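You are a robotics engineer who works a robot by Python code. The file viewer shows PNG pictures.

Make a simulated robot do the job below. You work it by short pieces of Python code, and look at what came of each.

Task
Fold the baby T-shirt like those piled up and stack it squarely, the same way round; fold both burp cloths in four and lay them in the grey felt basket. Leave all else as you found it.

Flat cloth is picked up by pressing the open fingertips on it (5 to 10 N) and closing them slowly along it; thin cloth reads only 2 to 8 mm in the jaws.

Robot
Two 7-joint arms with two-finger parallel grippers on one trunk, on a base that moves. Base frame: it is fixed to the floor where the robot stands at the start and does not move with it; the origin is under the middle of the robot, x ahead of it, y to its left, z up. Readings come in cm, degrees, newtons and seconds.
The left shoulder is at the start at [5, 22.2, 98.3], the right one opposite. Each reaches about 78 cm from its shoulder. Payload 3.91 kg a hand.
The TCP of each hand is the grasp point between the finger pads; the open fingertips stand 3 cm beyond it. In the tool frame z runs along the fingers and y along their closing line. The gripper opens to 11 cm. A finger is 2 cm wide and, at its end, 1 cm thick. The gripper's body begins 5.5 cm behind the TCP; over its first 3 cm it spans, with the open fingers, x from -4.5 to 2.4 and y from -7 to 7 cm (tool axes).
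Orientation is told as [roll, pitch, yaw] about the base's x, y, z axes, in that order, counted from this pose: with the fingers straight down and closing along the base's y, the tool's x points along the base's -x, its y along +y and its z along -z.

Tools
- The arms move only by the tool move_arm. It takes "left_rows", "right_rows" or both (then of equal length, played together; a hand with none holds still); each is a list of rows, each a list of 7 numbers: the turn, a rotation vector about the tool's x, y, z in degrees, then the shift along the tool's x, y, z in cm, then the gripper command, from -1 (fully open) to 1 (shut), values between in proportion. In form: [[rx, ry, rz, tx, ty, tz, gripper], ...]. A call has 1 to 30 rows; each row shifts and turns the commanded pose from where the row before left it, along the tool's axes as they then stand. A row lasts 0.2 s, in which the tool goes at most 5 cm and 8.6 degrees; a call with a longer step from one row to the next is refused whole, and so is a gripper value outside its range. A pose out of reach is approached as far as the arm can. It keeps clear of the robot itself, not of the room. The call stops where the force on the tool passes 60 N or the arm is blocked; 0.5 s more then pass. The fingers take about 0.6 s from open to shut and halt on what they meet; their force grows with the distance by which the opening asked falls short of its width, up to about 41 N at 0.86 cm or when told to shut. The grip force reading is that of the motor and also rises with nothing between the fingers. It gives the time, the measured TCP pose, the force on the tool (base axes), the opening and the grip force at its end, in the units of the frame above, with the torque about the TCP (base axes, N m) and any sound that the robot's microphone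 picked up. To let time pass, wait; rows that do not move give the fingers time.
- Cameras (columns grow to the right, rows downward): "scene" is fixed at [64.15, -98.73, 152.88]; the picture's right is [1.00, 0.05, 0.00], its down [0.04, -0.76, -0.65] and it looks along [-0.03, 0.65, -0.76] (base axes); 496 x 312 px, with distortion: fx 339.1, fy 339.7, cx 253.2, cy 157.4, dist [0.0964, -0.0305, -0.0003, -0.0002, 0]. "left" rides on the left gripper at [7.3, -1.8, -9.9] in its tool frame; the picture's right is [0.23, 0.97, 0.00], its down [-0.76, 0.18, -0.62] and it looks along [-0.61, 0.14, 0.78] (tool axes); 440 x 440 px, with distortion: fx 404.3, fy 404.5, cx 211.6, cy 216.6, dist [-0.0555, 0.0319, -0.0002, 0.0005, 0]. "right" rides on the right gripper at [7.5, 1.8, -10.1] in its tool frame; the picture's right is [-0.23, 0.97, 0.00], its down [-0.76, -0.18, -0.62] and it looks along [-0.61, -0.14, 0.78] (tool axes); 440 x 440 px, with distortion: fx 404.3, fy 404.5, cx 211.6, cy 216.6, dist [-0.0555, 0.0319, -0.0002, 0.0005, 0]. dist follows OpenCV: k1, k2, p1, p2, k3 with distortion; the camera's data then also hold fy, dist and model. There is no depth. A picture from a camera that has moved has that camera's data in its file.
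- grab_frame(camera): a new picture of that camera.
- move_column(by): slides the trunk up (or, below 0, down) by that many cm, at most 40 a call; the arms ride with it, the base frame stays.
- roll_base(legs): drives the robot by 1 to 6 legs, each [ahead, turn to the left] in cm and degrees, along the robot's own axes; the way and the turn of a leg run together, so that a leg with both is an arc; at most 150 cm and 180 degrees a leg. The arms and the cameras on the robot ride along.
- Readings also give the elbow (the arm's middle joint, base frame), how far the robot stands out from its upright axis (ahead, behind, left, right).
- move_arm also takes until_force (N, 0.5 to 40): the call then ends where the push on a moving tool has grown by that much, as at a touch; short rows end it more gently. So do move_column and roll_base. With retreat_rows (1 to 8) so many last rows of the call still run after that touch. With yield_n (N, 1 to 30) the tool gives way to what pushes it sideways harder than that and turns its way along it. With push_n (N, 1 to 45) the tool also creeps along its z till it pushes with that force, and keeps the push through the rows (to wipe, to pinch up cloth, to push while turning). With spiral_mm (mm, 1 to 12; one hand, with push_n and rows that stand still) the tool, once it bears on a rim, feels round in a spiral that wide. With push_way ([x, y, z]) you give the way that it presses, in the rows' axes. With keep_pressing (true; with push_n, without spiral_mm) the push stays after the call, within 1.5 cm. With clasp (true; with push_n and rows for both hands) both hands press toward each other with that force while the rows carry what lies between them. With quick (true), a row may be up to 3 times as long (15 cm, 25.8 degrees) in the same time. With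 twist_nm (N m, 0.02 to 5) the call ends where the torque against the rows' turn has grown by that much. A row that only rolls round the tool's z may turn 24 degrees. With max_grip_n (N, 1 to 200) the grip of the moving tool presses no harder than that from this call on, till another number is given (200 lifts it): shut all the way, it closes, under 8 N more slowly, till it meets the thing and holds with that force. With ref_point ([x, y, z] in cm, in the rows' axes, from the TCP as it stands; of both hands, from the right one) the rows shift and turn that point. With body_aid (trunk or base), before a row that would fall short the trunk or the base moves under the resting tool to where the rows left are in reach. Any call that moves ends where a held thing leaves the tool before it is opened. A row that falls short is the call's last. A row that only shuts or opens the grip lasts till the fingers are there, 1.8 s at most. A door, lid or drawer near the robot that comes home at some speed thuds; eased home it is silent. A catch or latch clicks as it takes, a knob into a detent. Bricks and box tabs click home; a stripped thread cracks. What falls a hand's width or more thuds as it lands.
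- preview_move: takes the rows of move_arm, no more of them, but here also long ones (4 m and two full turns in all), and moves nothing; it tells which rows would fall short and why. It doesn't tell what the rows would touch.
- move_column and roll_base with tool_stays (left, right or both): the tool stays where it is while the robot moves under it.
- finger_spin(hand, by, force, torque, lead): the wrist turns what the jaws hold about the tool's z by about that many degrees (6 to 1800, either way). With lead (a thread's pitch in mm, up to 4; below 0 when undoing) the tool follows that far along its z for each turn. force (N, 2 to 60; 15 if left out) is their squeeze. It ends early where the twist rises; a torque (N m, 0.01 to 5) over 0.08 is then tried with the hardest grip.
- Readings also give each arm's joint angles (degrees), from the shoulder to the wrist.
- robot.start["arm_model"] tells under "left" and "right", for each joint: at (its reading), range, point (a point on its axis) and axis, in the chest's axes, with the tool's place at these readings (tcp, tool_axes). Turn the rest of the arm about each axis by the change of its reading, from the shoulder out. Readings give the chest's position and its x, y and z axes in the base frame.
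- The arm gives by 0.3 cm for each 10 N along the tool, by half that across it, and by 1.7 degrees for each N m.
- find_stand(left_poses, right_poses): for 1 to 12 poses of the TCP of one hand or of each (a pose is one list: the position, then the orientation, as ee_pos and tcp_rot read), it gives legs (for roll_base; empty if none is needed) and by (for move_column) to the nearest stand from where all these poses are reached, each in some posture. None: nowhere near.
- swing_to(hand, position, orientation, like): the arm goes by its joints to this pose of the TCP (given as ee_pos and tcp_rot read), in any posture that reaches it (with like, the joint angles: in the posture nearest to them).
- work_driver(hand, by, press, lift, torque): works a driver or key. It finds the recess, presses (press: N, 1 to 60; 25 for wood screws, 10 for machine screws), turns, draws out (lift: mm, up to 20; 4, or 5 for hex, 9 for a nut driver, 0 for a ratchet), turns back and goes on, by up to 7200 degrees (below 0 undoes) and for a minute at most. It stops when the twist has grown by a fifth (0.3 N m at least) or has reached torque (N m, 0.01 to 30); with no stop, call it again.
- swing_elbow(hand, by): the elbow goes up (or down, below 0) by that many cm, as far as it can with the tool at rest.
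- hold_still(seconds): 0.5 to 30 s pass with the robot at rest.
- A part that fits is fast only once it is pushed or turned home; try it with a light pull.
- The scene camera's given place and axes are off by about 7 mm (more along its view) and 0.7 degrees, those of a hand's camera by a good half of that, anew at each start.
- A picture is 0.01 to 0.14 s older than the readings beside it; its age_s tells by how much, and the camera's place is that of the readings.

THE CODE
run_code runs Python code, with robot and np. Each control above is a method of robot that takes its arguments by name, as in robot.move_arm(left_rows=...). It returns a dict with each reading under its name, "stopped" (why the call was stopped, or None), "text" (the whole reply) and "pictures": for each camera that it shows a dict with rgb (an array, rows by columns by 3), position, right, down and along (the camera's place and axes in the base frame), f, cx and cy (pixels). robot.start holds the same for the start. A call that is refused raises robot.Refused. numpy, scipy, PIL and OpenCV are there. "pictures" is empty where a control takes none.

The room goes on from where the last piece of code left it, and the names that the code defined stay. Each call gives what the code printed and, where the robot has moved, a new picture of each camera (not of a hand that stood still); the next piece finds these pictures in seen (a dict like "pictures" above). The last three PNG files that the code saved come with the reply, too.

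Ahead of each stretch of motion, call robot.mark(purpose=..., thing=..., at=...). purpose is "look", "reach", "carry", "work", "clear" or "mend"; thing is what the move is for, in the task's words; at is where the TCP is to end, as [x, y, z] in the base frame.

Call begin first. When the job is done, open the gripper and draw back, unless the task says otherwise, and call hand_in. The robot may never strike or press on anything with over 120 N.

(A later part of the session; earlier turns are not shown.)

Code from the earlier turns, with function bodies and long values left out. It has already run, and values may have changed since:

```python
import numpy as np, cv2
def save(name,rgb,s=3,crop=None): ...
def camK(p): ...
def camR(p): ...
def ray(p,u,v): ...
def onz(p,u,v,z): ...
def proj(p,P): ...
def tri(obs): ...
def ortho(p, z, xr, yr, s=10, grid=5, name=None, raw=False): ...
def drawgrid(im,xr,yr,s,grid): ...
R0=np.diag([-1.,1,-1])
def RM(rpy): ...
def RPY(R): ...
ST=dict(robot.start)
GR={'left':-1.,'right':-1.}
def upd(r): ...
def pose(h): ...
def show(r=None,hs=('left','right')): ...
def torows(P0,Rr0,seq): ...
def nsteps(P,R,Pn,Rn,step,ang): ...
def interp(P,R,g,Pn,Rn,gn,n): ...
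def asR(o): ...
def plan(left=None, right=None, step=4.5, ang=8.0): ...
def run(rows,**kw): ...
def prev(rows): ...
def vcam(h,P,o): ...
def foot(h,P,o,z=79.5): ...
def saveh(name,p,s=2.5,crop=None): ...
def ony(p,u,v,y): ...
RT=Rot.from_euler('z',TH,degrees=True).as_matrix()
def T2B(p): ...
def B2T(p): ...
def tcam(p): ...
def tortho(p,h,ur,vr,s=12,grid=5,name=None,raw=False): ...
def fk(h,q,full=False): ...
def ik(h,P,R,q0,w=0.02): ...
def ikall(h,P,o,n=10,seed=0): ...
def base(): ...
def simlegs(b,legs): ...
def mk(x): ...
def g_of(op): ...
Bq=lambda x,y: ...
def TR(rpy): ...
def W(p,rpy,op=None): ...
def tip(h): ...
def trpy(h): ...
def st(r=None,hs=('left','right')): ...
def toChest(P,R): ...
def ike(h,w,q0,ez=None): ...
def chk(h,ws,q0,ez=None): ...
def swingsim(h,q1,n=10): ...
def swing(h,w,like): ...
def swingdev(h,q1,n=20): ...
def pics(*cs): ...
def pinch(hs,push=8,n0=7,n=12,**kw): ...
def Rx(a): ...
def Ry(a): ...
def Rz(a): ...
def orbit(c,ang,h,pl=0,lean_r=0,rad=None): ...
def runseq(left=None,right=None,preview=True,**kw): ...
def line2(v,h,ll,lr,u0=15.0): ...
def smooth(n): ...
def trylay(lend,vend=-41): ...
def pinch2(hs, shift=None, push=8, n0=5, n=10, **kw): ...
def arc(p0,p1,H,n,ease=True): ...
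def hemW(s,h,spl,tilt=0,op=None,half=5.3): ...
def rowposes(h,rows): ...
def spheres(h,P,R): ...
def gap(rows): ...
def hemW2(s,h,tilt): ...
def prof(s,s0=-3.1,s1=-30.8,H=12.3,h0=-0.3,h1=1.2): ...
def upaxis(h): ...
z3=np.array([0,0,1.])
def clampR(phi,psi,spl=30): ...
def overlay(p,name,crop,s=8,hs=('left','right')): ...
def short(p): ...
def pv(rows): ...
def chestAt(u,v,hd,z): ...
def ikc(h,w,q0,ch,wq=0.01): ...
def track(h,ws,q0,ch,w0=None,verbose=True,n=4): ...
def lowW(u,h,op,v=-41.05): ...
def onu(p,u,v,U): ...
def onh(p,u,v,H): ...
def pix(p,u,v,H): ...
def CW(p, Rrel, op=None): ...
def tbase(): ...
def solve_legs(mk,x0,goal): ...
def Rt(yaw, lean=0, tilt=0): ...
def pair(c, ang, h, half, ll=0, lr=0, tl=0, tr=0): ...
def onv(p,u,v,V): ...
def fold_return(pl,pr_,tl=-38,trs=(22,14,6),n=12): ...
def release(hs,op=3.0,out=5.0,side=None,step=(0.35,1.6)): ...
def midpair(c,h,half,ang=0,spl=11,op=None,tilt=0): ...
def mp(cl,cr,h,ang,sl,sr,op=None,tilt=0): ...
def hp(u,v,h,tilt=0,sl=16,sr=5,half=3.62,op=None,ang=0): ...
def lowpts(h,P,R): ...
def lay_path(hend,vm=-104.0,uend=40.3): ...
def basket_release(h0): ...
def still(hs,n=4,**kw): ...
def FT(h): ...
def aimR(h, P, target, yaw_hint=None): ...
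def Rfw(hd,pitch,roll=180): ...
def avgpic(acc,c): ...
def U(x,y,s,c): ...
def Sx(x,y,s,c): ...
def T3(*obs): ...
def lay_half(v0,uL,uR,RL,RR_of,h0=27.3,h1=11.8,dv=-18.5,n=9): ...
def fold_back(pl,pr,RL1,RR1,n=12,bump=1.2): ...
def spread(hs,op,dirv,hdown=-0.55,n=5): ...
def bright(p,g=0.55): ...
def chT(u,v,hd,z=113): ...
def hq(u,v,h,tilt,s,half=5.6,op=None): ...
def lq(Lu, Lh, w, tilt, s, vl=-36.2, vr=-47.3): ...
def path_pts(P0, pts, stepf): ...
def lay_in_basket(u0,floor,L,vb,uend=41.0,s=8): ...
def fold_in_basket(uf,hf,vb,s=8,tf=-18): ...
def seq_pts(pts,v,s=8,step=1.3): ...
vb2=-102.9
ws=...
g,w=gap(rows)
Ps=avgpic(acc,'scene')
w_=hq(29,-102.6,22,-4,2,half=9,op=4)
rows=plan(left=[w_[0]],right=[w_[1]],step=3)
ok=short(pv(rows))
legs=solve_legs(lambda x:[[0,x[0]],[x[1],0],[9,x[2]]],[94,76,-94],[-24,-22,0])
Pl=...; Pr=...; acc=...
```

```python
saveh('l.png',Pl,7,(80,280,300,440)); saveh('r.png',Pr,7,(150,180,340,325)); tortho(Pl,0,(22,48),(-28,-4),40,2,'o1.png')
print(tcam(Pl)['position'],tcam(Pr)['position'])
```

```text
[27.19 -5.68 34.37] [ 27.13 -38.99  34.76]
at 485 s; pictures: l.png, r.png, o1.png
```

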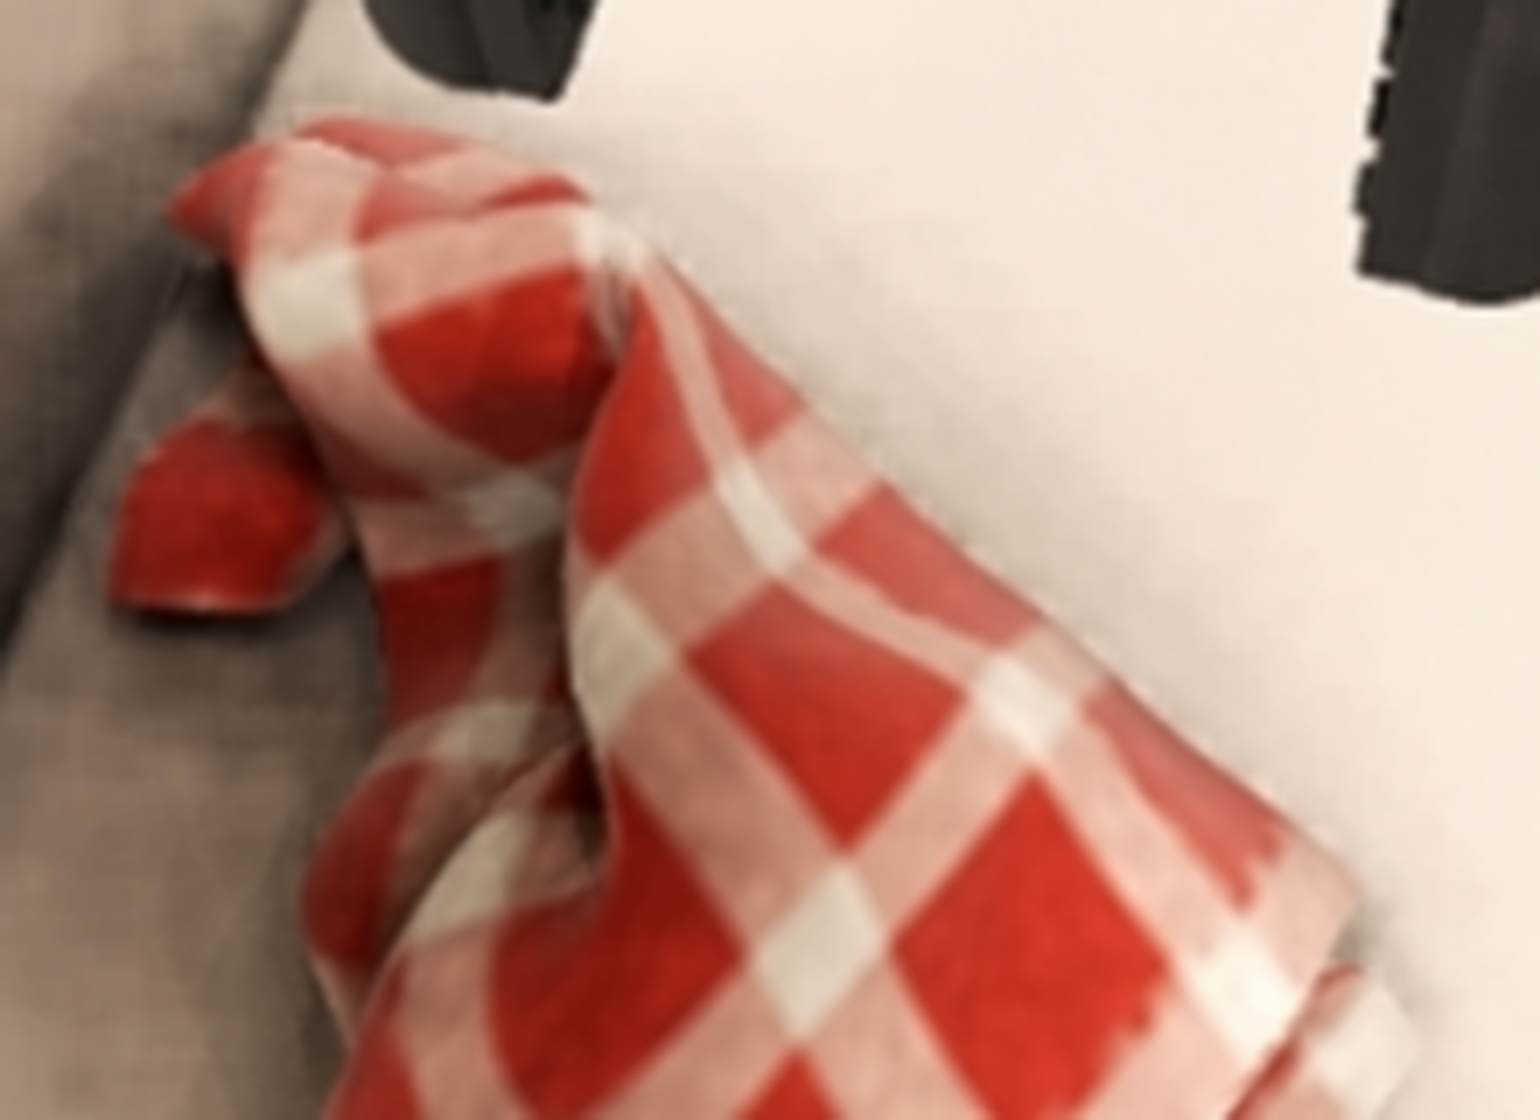

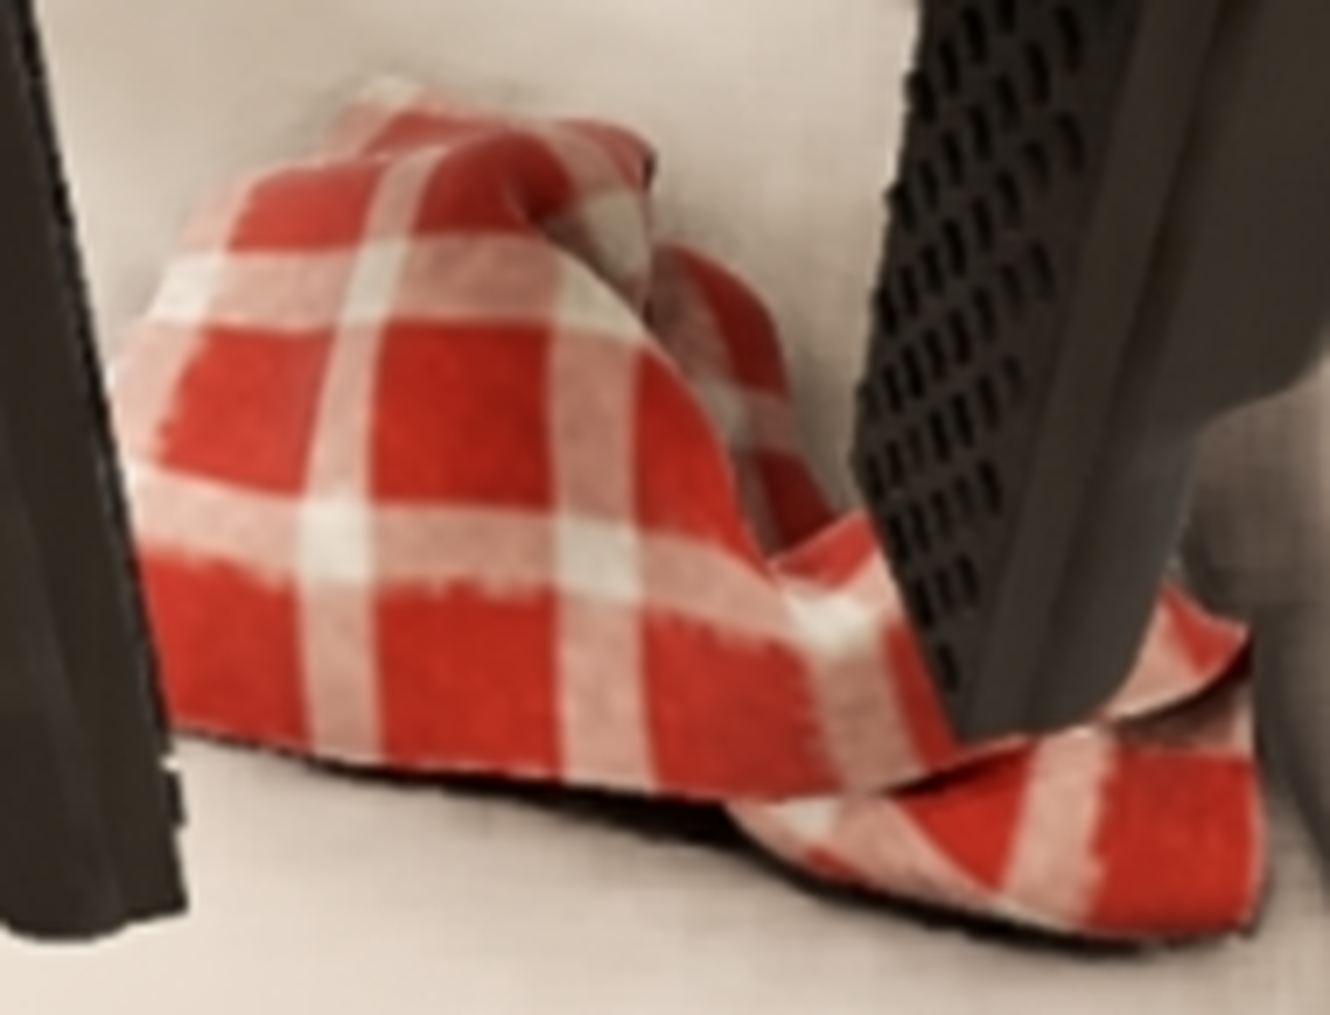

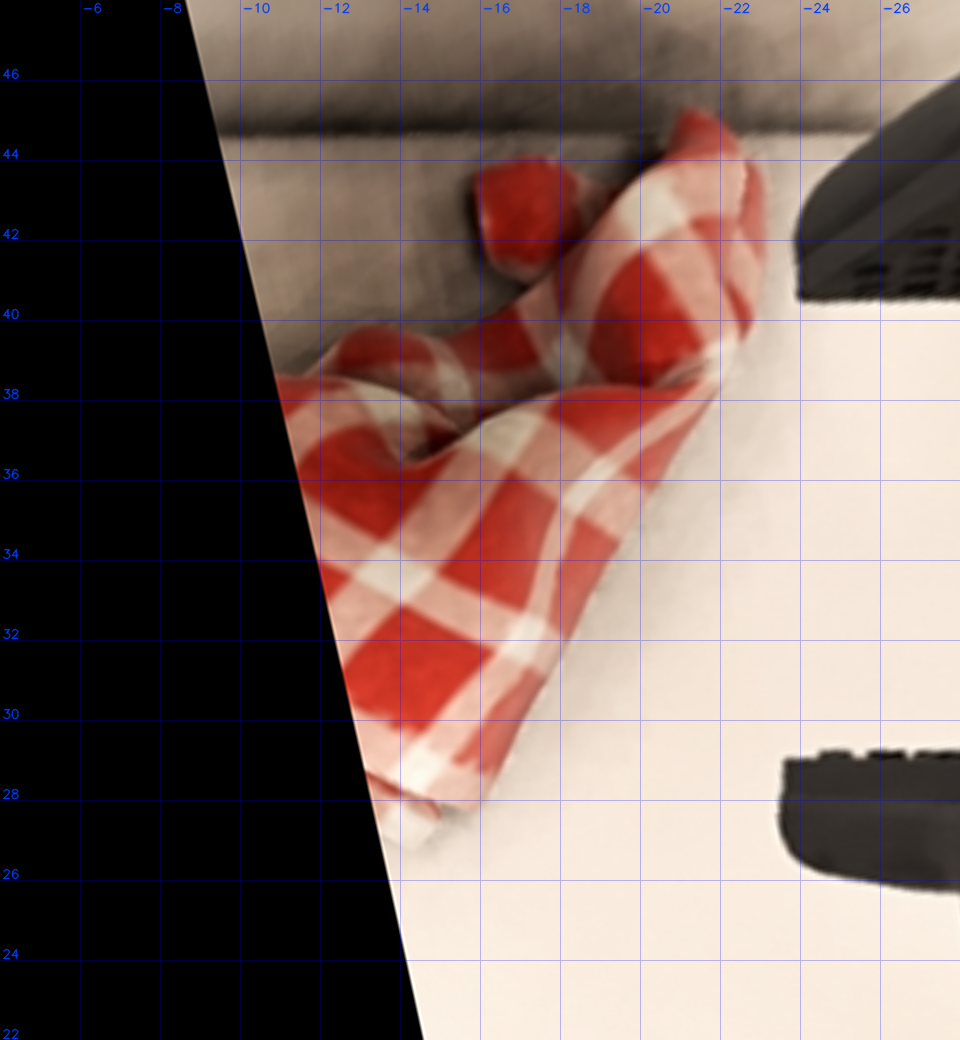

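```python
cl=(80,280);cr=(150,180);cs=(305,108)
L_=lambda x,y:(Pl,*U(x,y,7,cl)); R_=lambda x,y:(Pr,*U(x,y,7,cr)); S_=lambda x,y:(Ps,*Sx(x,y,13,cs))
print('x11',T3(L_(1028,700),R_(338,540)))
print('x21',T3(L_(762,515),R_(598,555)))
print('x12',T3(L_(820,945),R_(372,280)))
print('x22',T3(L_(612,660),R_(595,295)))
print('x01',T3(L_(1245,990),S_(170,338)),T3(L_(1245,990),R_(120,500)))
print('P',T3(L_(1362,885),S_(135,465)))
print('edge1',T3(L_(1075,650),R_(350,758)),'edge2',T3(L_(845,445),R_(610,785)))
print('R',T3(L_(1420,1040),S_(75,410)))
print('peak',T3(L_(168,205),R_(1248,630)))
```

```text
x11 (array([ 31.49, -16.1 ,   3.17]), [0.06, 0.06])
x21 (array([ 34.86, -17.34,   3.65]), [0.07, 0.07])
x12 (array([ 32.65, -12.77,   4.68]), [0.14, 0.14])
x22 (array([ 35.32, -14.66,   5.93]), [0.09, 0.09])
x01 (array([ 28.7 , -14.12,   1.35]), [0.04, 0.04]) (array([ 28.67, -13.97,   1.98]), [0.04, 0.04])
P (array([ 27.72, -16.08,  -0.62]), [0.02, 0.02])
edge1 (array([ 31.42, -17.79,   0.26]), [0.12, 0.12]) edge2 (array([ 34.73, -19.4 ,   1.09]), [0.09, 0.09])
R (array([ 26.73, -14.47,  -0.43]), [0.06, 0.06])
peak (array([ 43.61, -19.84,   3.06]), [0.09, 0.09])
at 485 s; pictures: none, as the robot has not moved
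```

```python
def Rp(hd,t=0,cam=180,lean=0): return RT@Rz(hd)@Rx(t)@Rz(cam)@Ry(lean)@R0
RP=Rp(-25,1.7)
rows=plan(left=[W([30,-13.5,14],Rt(205),3),W([30.1,-15.0,5.0],RP,2.4)],right=[W([29.8,-33,22],None if 0 else pose('right')[1]),W([29.8,-35,22],pose('right')[1])],step=[3,2]); s=short(pv(rows)); g,w=gap(rows); print(s)
rows1=plan(left=[W([30,-13.5,14],Rt(205),3),W([30.1,-15.0,5.0],RP,2.4)],step=[3,2]); g1,w1=gap(rows1)
use=rows1 if g1>2 else rows
if short(pv(use))=='OK' and min(w,w1)>1:
    robot.mark(purpose='reach',thing='red burp cloth, near corner',at=list(map(float,W([30.1,-15,-0.7],RP)[0])))
    r=run(use); st(r)
    Pl3=pics('left')['left']; saveh('l.png',Pl3,2.4)
```

```text
hand gap 8.0 (row 5), wall 4.0
OK
hand gap 6.4 (row 14), wall 4.0
t 488.5 stopped: None base [-24.3  -22.05] 0.5 chest z 112.83
  left tip [ 30.05 -15.     5.02] rpy [ -1.7  -0.2 154.9] F [-0.1, -0.5, -0.4] open 2.42 gf 0.2 q [82, 13, -86, 63, -99, 89, 24] elb [10.  5. 28.]
  right tip [ 29.8  -31.09  22.  ] rpy [-4.  -1.9 90.2] F [-0.3, 0.7, -0.5] open 4.02 gf 0.2 q [96, 19, -75, 69, -93, 104, 140] elb [ 10. -52.  35.]
  > left joints allow a turn about the tool's z of: [190.0, -150.0]
at 489 s; pictures: scene, left, l.png
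```

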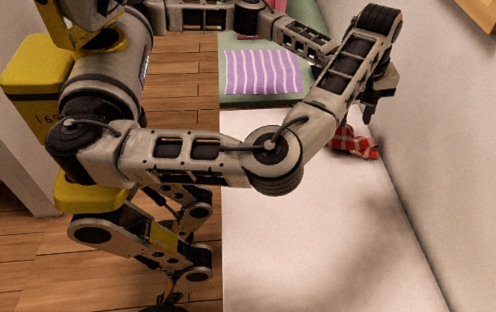

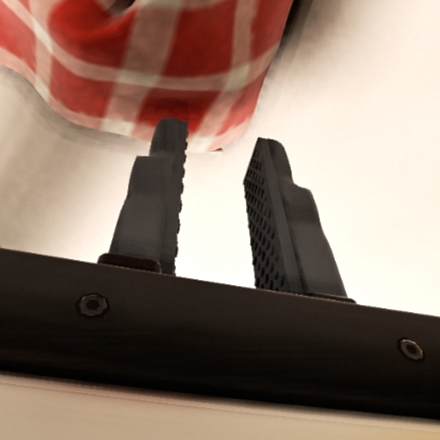

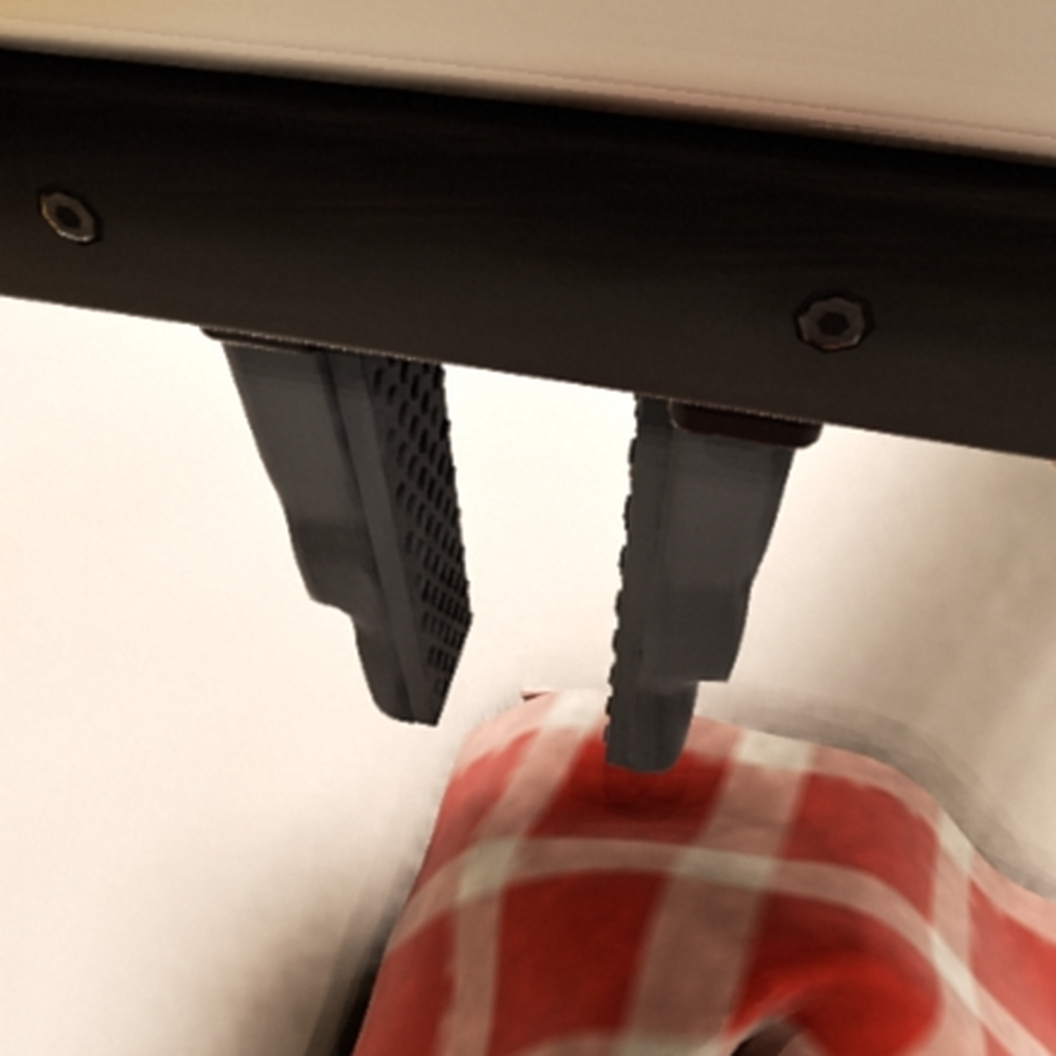

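```python
r=run(plan(left=[W([30.1,-15.0,0.6],RP,2.4)],step=1.1))
r=run(plan(left=[W([30.1,-15.0,-0.9],RP,2.4)],step=0.3),until_force=5); st(r,['left'])
P=pics('left','right'); saveh('l.png',P['left'],2.4); saveh('r.png',P['right'],5,(130,160,340,330))
```

```text
t 491.9 stopped: stopped in row 6 (left hand): the force on the tool changed by as much as was asked; the commanded pose now lies on the row's line, as far along as the tool got base [-24.3  -22.05] 0.5 chest z 112.83
  left tip [ 30.16 -14.98  -0.47] rpy [ -2.    0.2 155. ] F [2.6, 0.5, 2.1] open 2.42 gf 0.1 q [77, 12, -88, 60, -102, 84, 23] elb [ 9.  4. 25.]
  > left joints allow a turn about the tool's z of: [190.0, -150.0]
  > stopped in row 6 (left hand): the force on the tool changed by as much as was asked; the commanded pose now lies on the row's line, as far along as the tool got
at 492 s; pictures: scene, left, l.png, r.png
```

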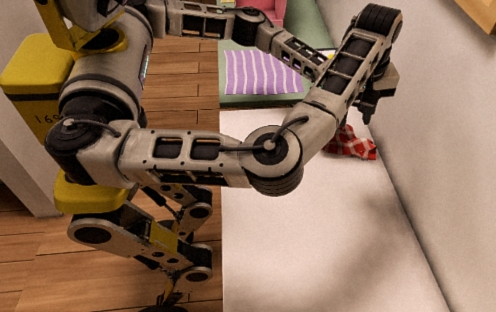

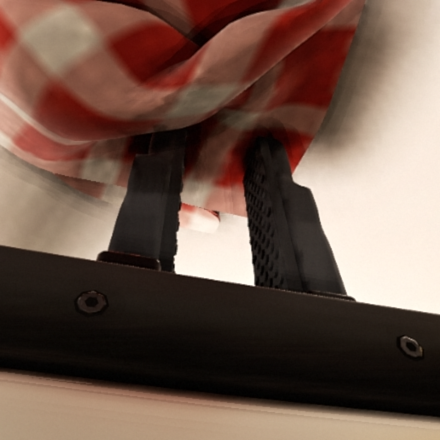

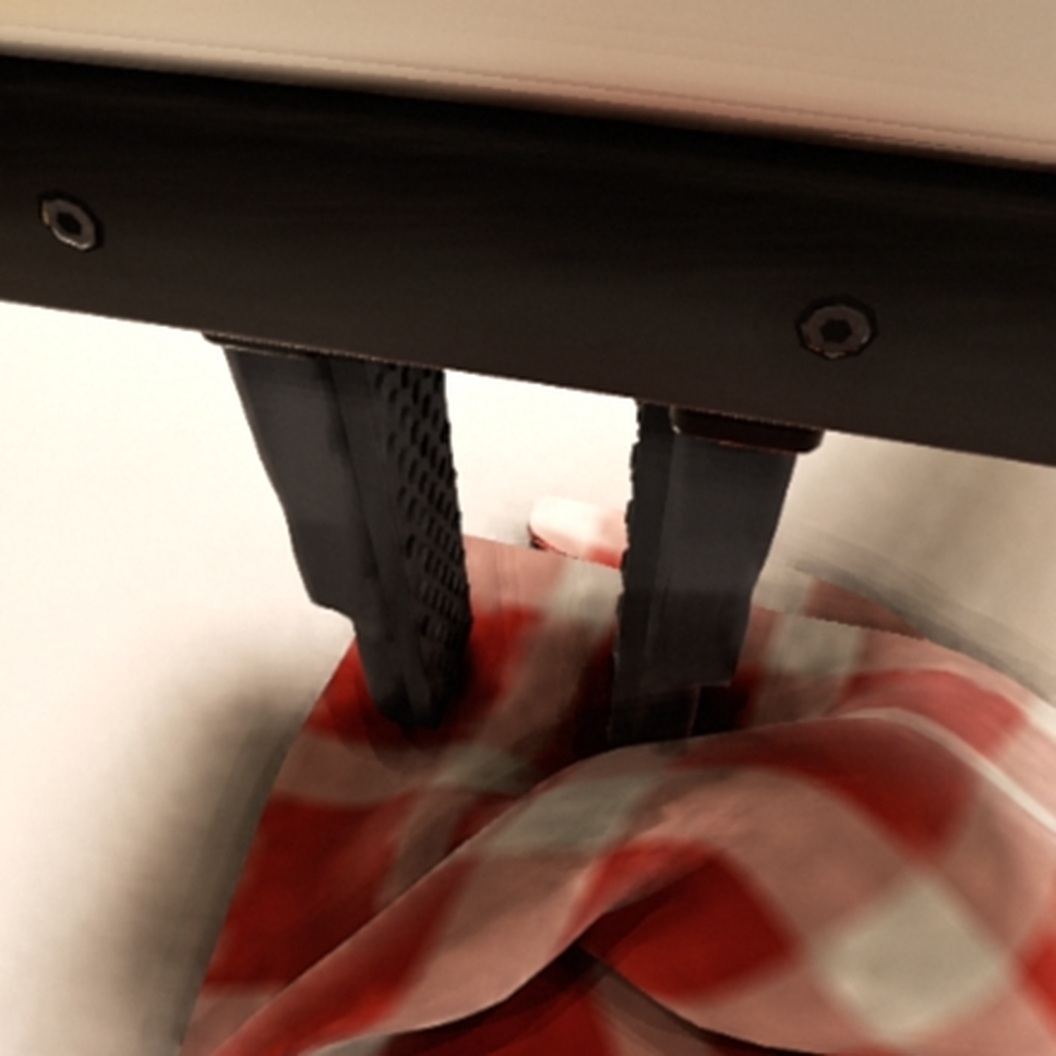

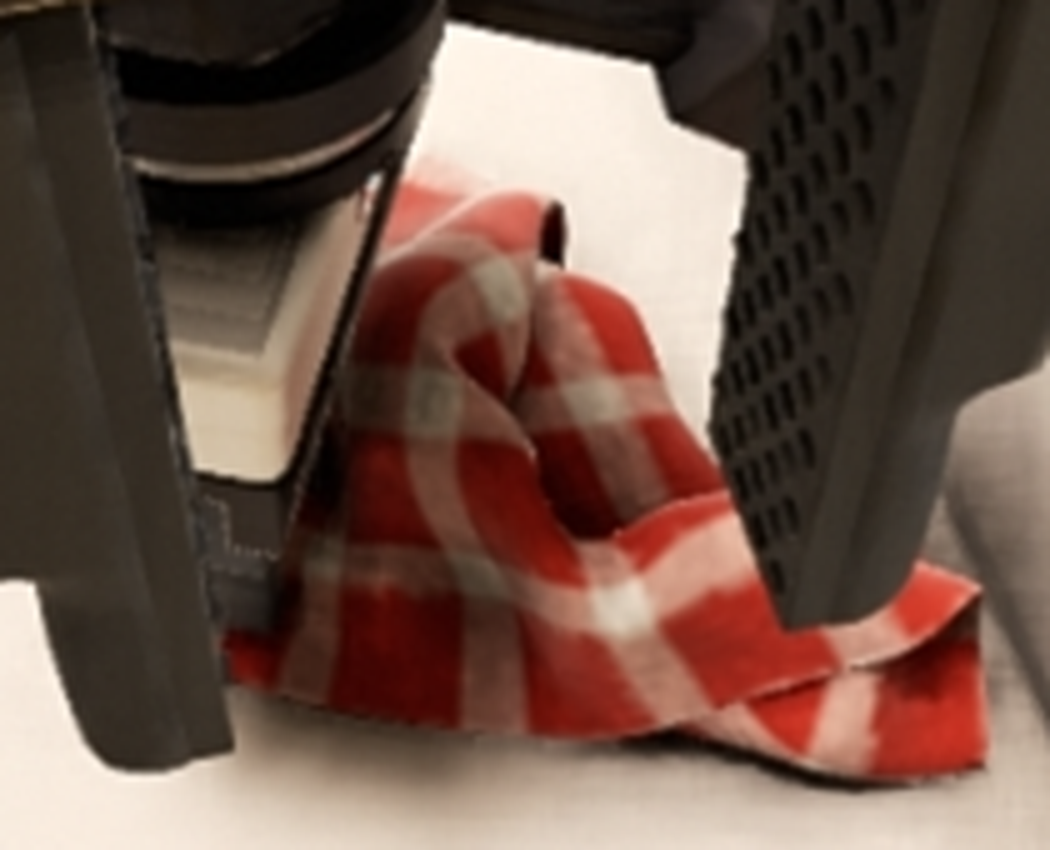

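```python
e_=np.array([np.cos(np.radians(-25)),np.sin(np.radians(-25)),0]); n_=np.array([-e_[1],e_[0],0]); P0=np.array([27.72,-16.08,0])
def oq(a,b,h,t,w): return W(P0+a*e_+b*n_+h*z3+(1+w/2)*(np.cos(np.radians(t))*n_+np.sin(np.radians(t))*z3),Rp(-25,t),w)
robot.mark(purpose='work',thing='red burp cloth, draw the corner flap clear',at=list(map(float,oq(1.3,-3.4,-0.8,14,2.4)[0])))
r=run(plan(left=[oq(1.6,-0.3,-0.35,7,2.4),oq(1.5,-0.3,-0.7,14,2.4)],step=0.5,ang=5))
D=pose('left')[1].T@(RT@(-3.3*n_-0.3*e_))/7; g_=float(GR['left'])
r=run({'left_rows':[[0,0,0,0,0,0,g_]]*3+[[0,0,0,*map(float,D),g_]]*7},push_n=4); st(r,['left'])
P=pics('left','right'); saveh('l.png',P['left'],2.4); saveh('r.png',P['right'],5,(100,160,340,330)); tortho(P['left'],-0.75,(22,36),(-26,-8),45,1,'o1.png')
```

```text
t 495.8 stopped: None base [-24.3  -22.05] 0.5 chest z 112.83
  left tip [ 28.38 -17.77  -0.34] rpy [-13.5   0.2 155.1] F [0.7, 1.8, 8.6] open 2.34 gf 0.0 q [79, 5, -94, 63, -109, 88, 35] elb [10.  1. 26.]
  > left joints allow a turn about the tool's z of: [200.0, -140.0]
at 496 s; pictures: scene, left, l.png, r.png, o1.png
```

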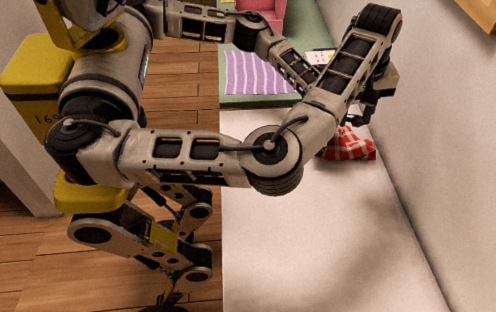

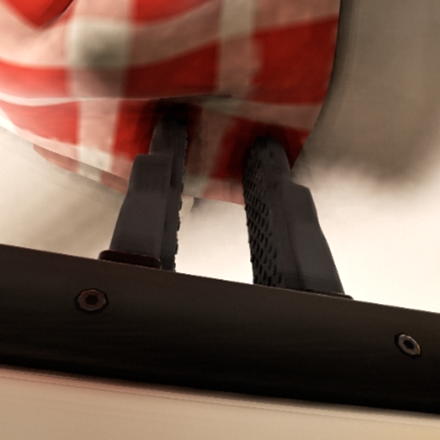

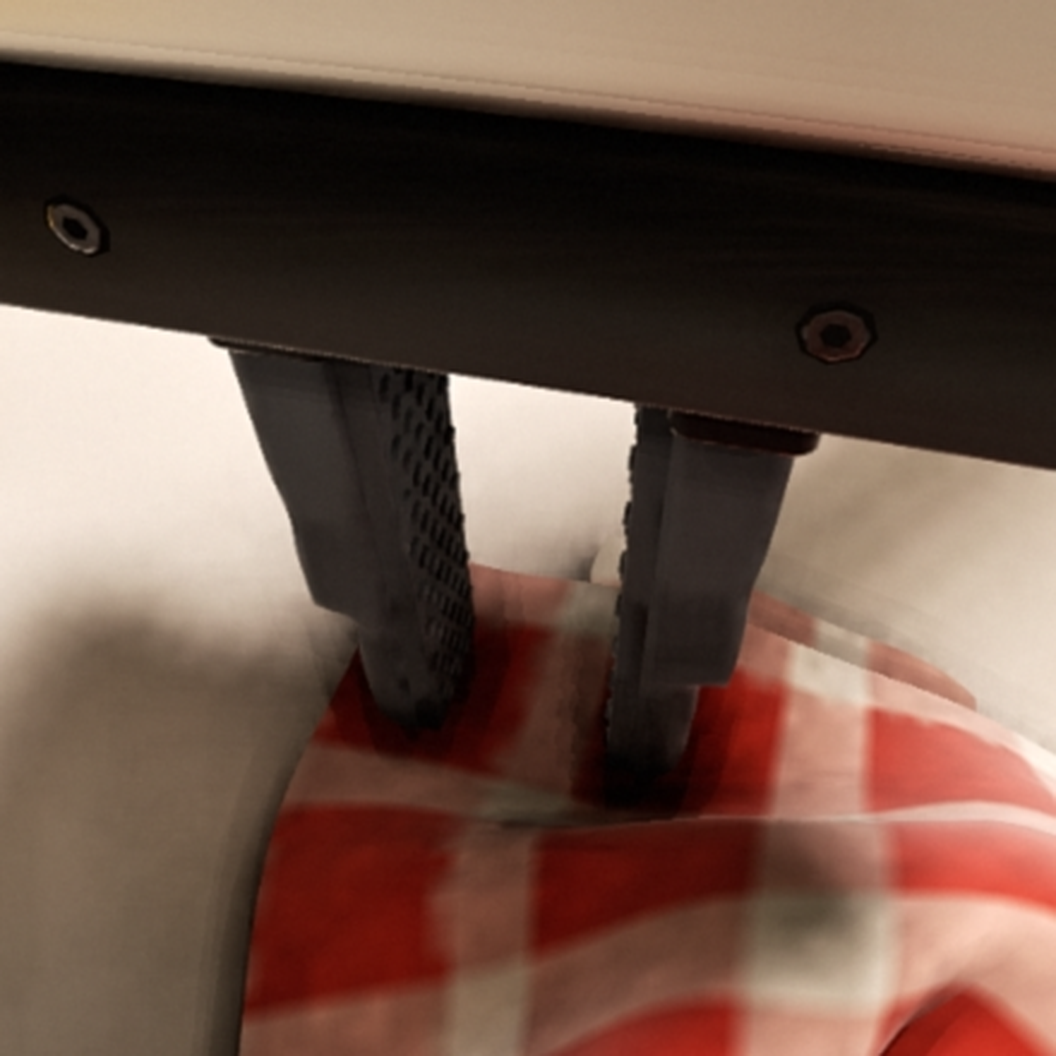

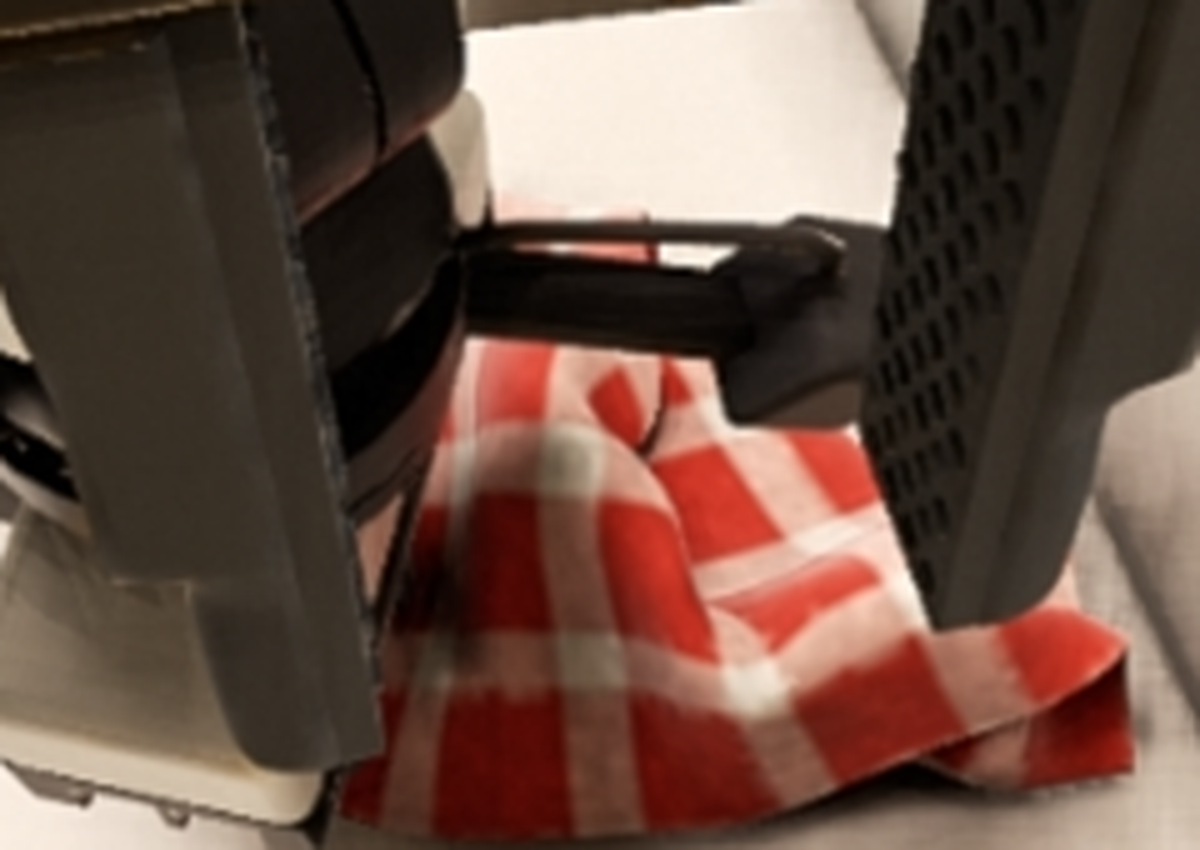

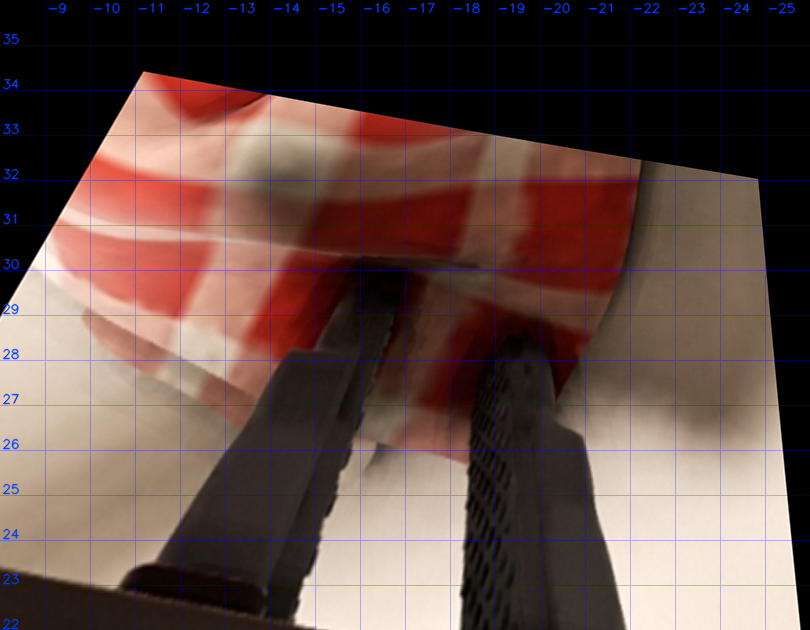

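```python
P1=np.array([25.2,-19.5,0]); c=P1+2.75*e_+0.85*n_
rows=plan(left=[W([28.2,-18.3,1.6],Rp(-33,9),2.6),W(c+z3*3.2,Rt(95),3.0),W(c+z3*1.2,Rt(65),3.0)],step=[1.0,1.5,1.0],ang=8.4); s=short(pv(rows)); g,w=gap(rows); print(s)
if s=='OK' and g>1.5:
    robot.mark(purpose='reach',thing='red burp cloth, near corner',at=list(map(float,W(c-0.8*z3,Rt(65))[0])))
    r=run(rows); st(r,['left'])
    P=pics('left'); saveh('l.png',P['left'],2.4); tortho(P['left'],-0.75,(20,36),(-26,-8),45,1,'o1.png')
```

```text
hand gap 2.7 (row 1), wall 7.3
OK
t 499.0 stopped: None base [-24.3  -22.05] 0.5 chest z 112.83
  left tip [ 27.92 -19.9    0.85] rpy [ 0.4 -0.2 64.8] F [0.4, -0.3, 0.9] open 3.04 gf 0.1 q [80, 7, -92, 61, -97, 83, -61] elb [10.  2. 27.]
  > left joints allow a turn about the tool's z of: [110.0, -230.0]
at 499 s; pictures: scene, left, l.png, o1.png
```

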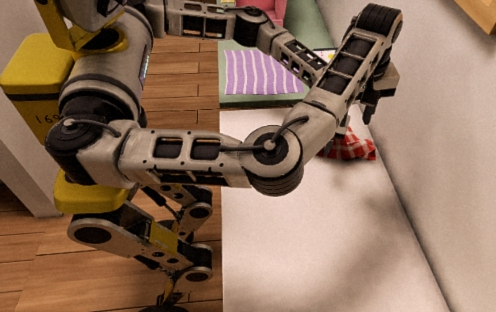

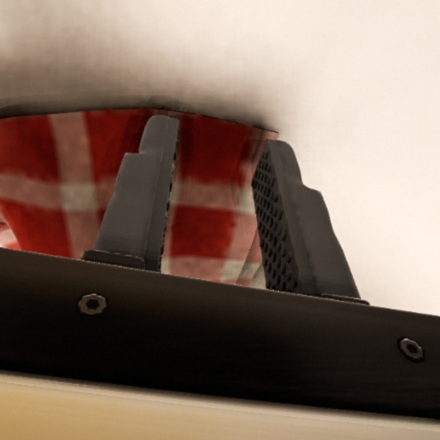

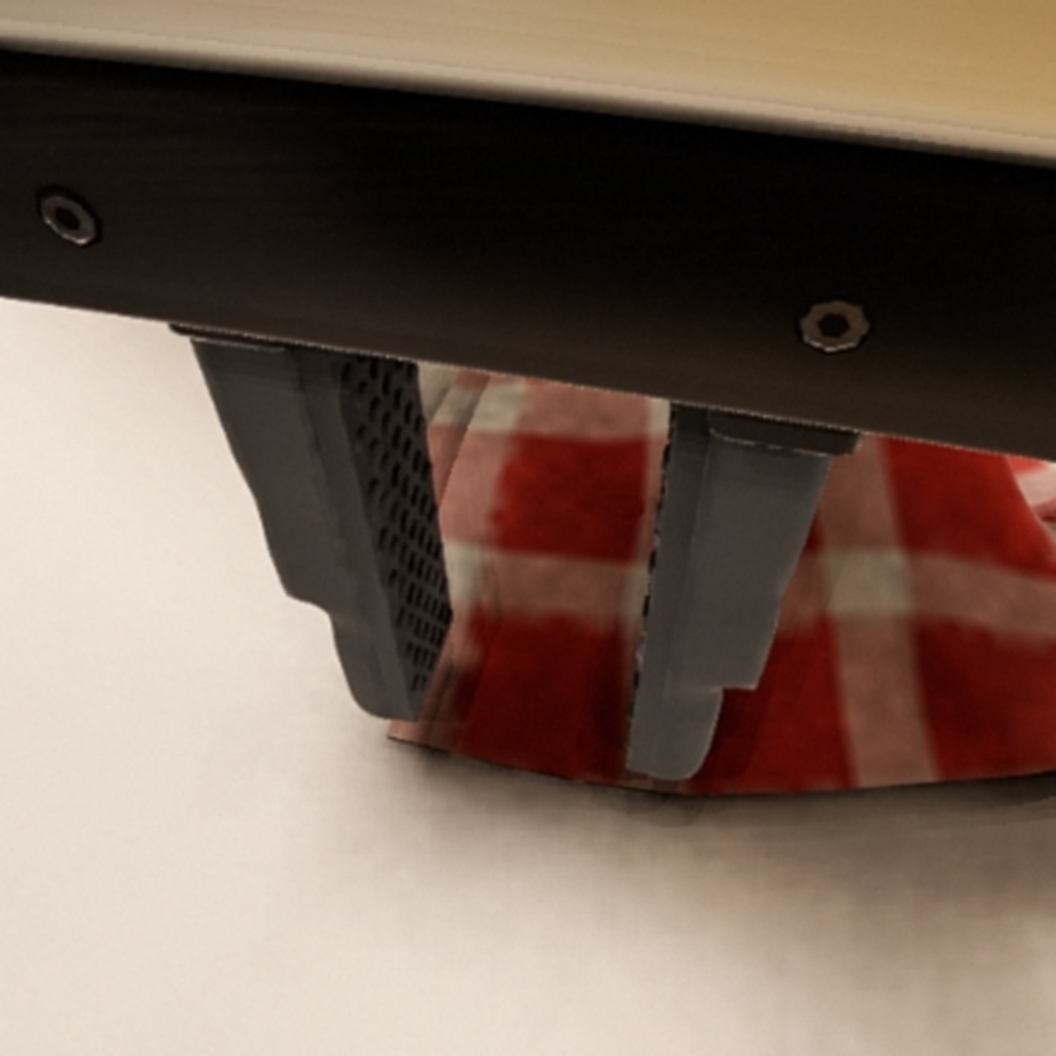

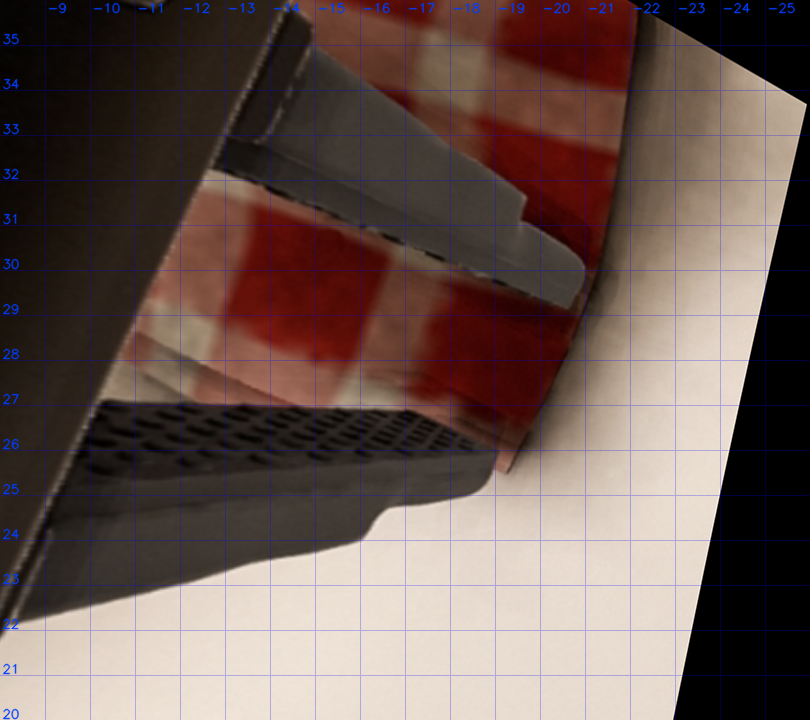

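```python
r=run(plan(left=[W([28.3,-19.5,-0.6],Rt(64),3.0)],step=0.5))
robot.mark(purpose='work',thing='red burp cloth, pinch the near corner',at=list(map(float,W([28.3,-19.5,-0.8],Rt(64))[0])))
g_=float(GR['left']); r=run({'left_rows':[[0,0,0,0,0,0,g_]]*4},push_n=8); print(tip('left'),ST['left_ft_force'])
if tip('left')[2]<-0.7:
    r=pinch2(['left'],push=8,n0=1,n=9)
st(r,['left']); P=pics('left'); saveh('l.png',P['left'],2.4)
```

```text
[ 28.34 -19.6   -0.84] [1.2, 0.9, 10.4]
t 509.1 stopped: None base [-24.3  -22.05] 0.5 chest z 112.83
  left tip [ 28.35 -19.6   -0.83] rpy [-0.4  0.1 64.1] F [1.5, 0.1, 7.3] open 0.0 gf 31.6 q [78, 7, -92, 60, -98, 81, -63] elb [10.  2. 26.]
  > left joints allow a turn about the tool's z of: [110.0, -240.0]
at 509 s; pictures: scene, left, l.png
```

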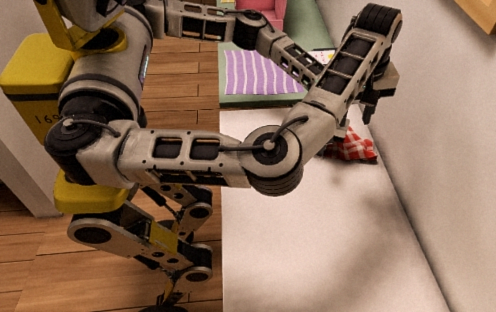

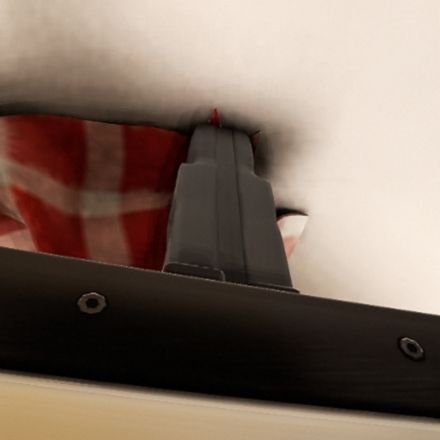

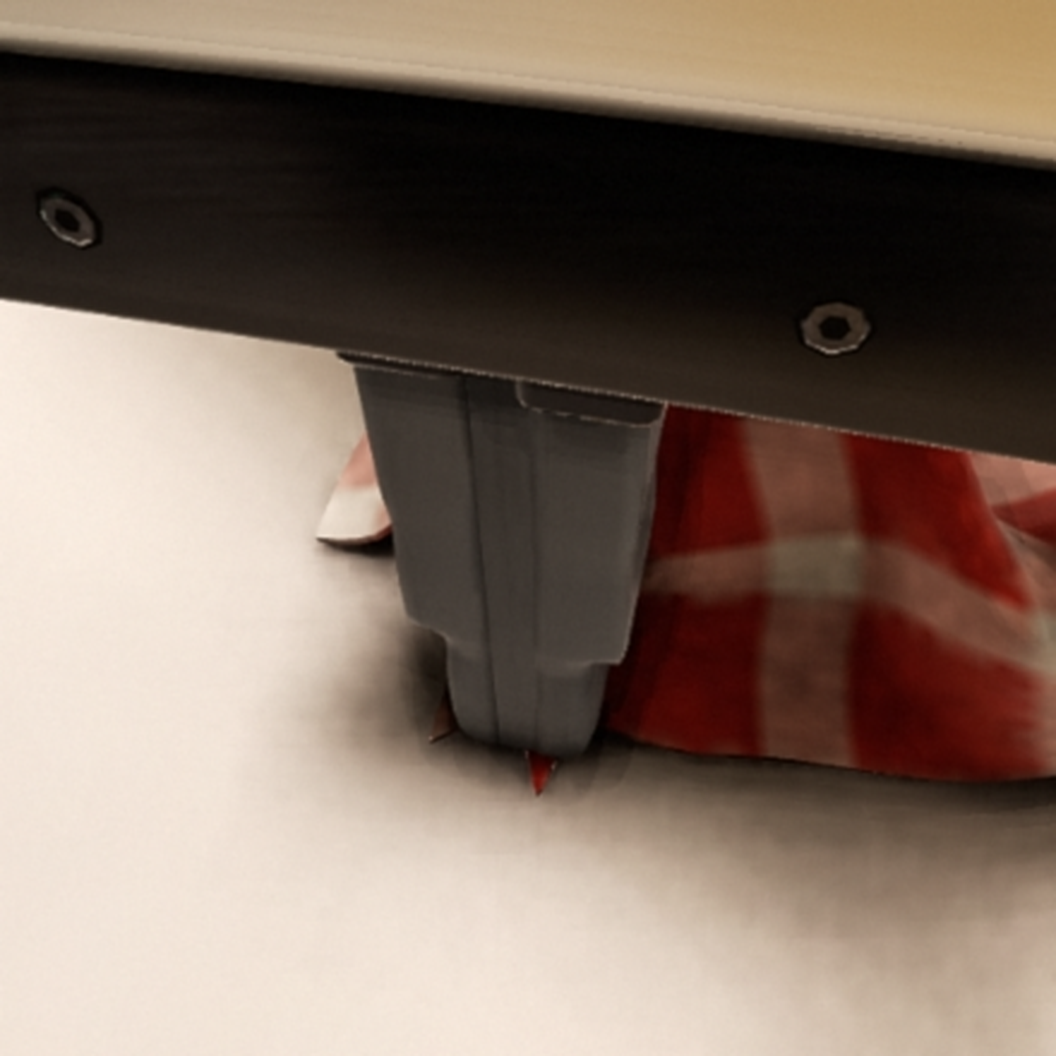

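```python
robot.mark(purpose='mend',thing='red burp cloth, near corner anew',at=list(map(float,W([28.3,-19.5,2.0],Rt(64))[0])))
r=run(plan(left=[W([28.3,-19.6,1.2],Rt(64),0.3),W([28.3,-19.6,2.0],Rt(64),3.4)],step=[1.0,0.3])); st(r,['left'])
P=pics('left','right'); saveh('l.png',P['left'],2.4); tortho(P['left'],-0.75,(20,36),(-26,-8),45,1,'o1.png')
```

```text
t 510.6 stopped: None base [-24.3  -22.05] 0.5 chest z 112.83
  left tip [ 28.21 -19.55   1.49] rpy [ 0.4  0.2 64.1] F [0.4, -1.4, -1.4] open 3.39 gf 0.1 q [81, 8, -91, 61, -97, 84, -62] elb [10.  2. 27.]
  > left joints allow a turn about the tool's z of: [110.0, -240.0]
at 511 s; pictures: scene, left, l.png, o1.png
```

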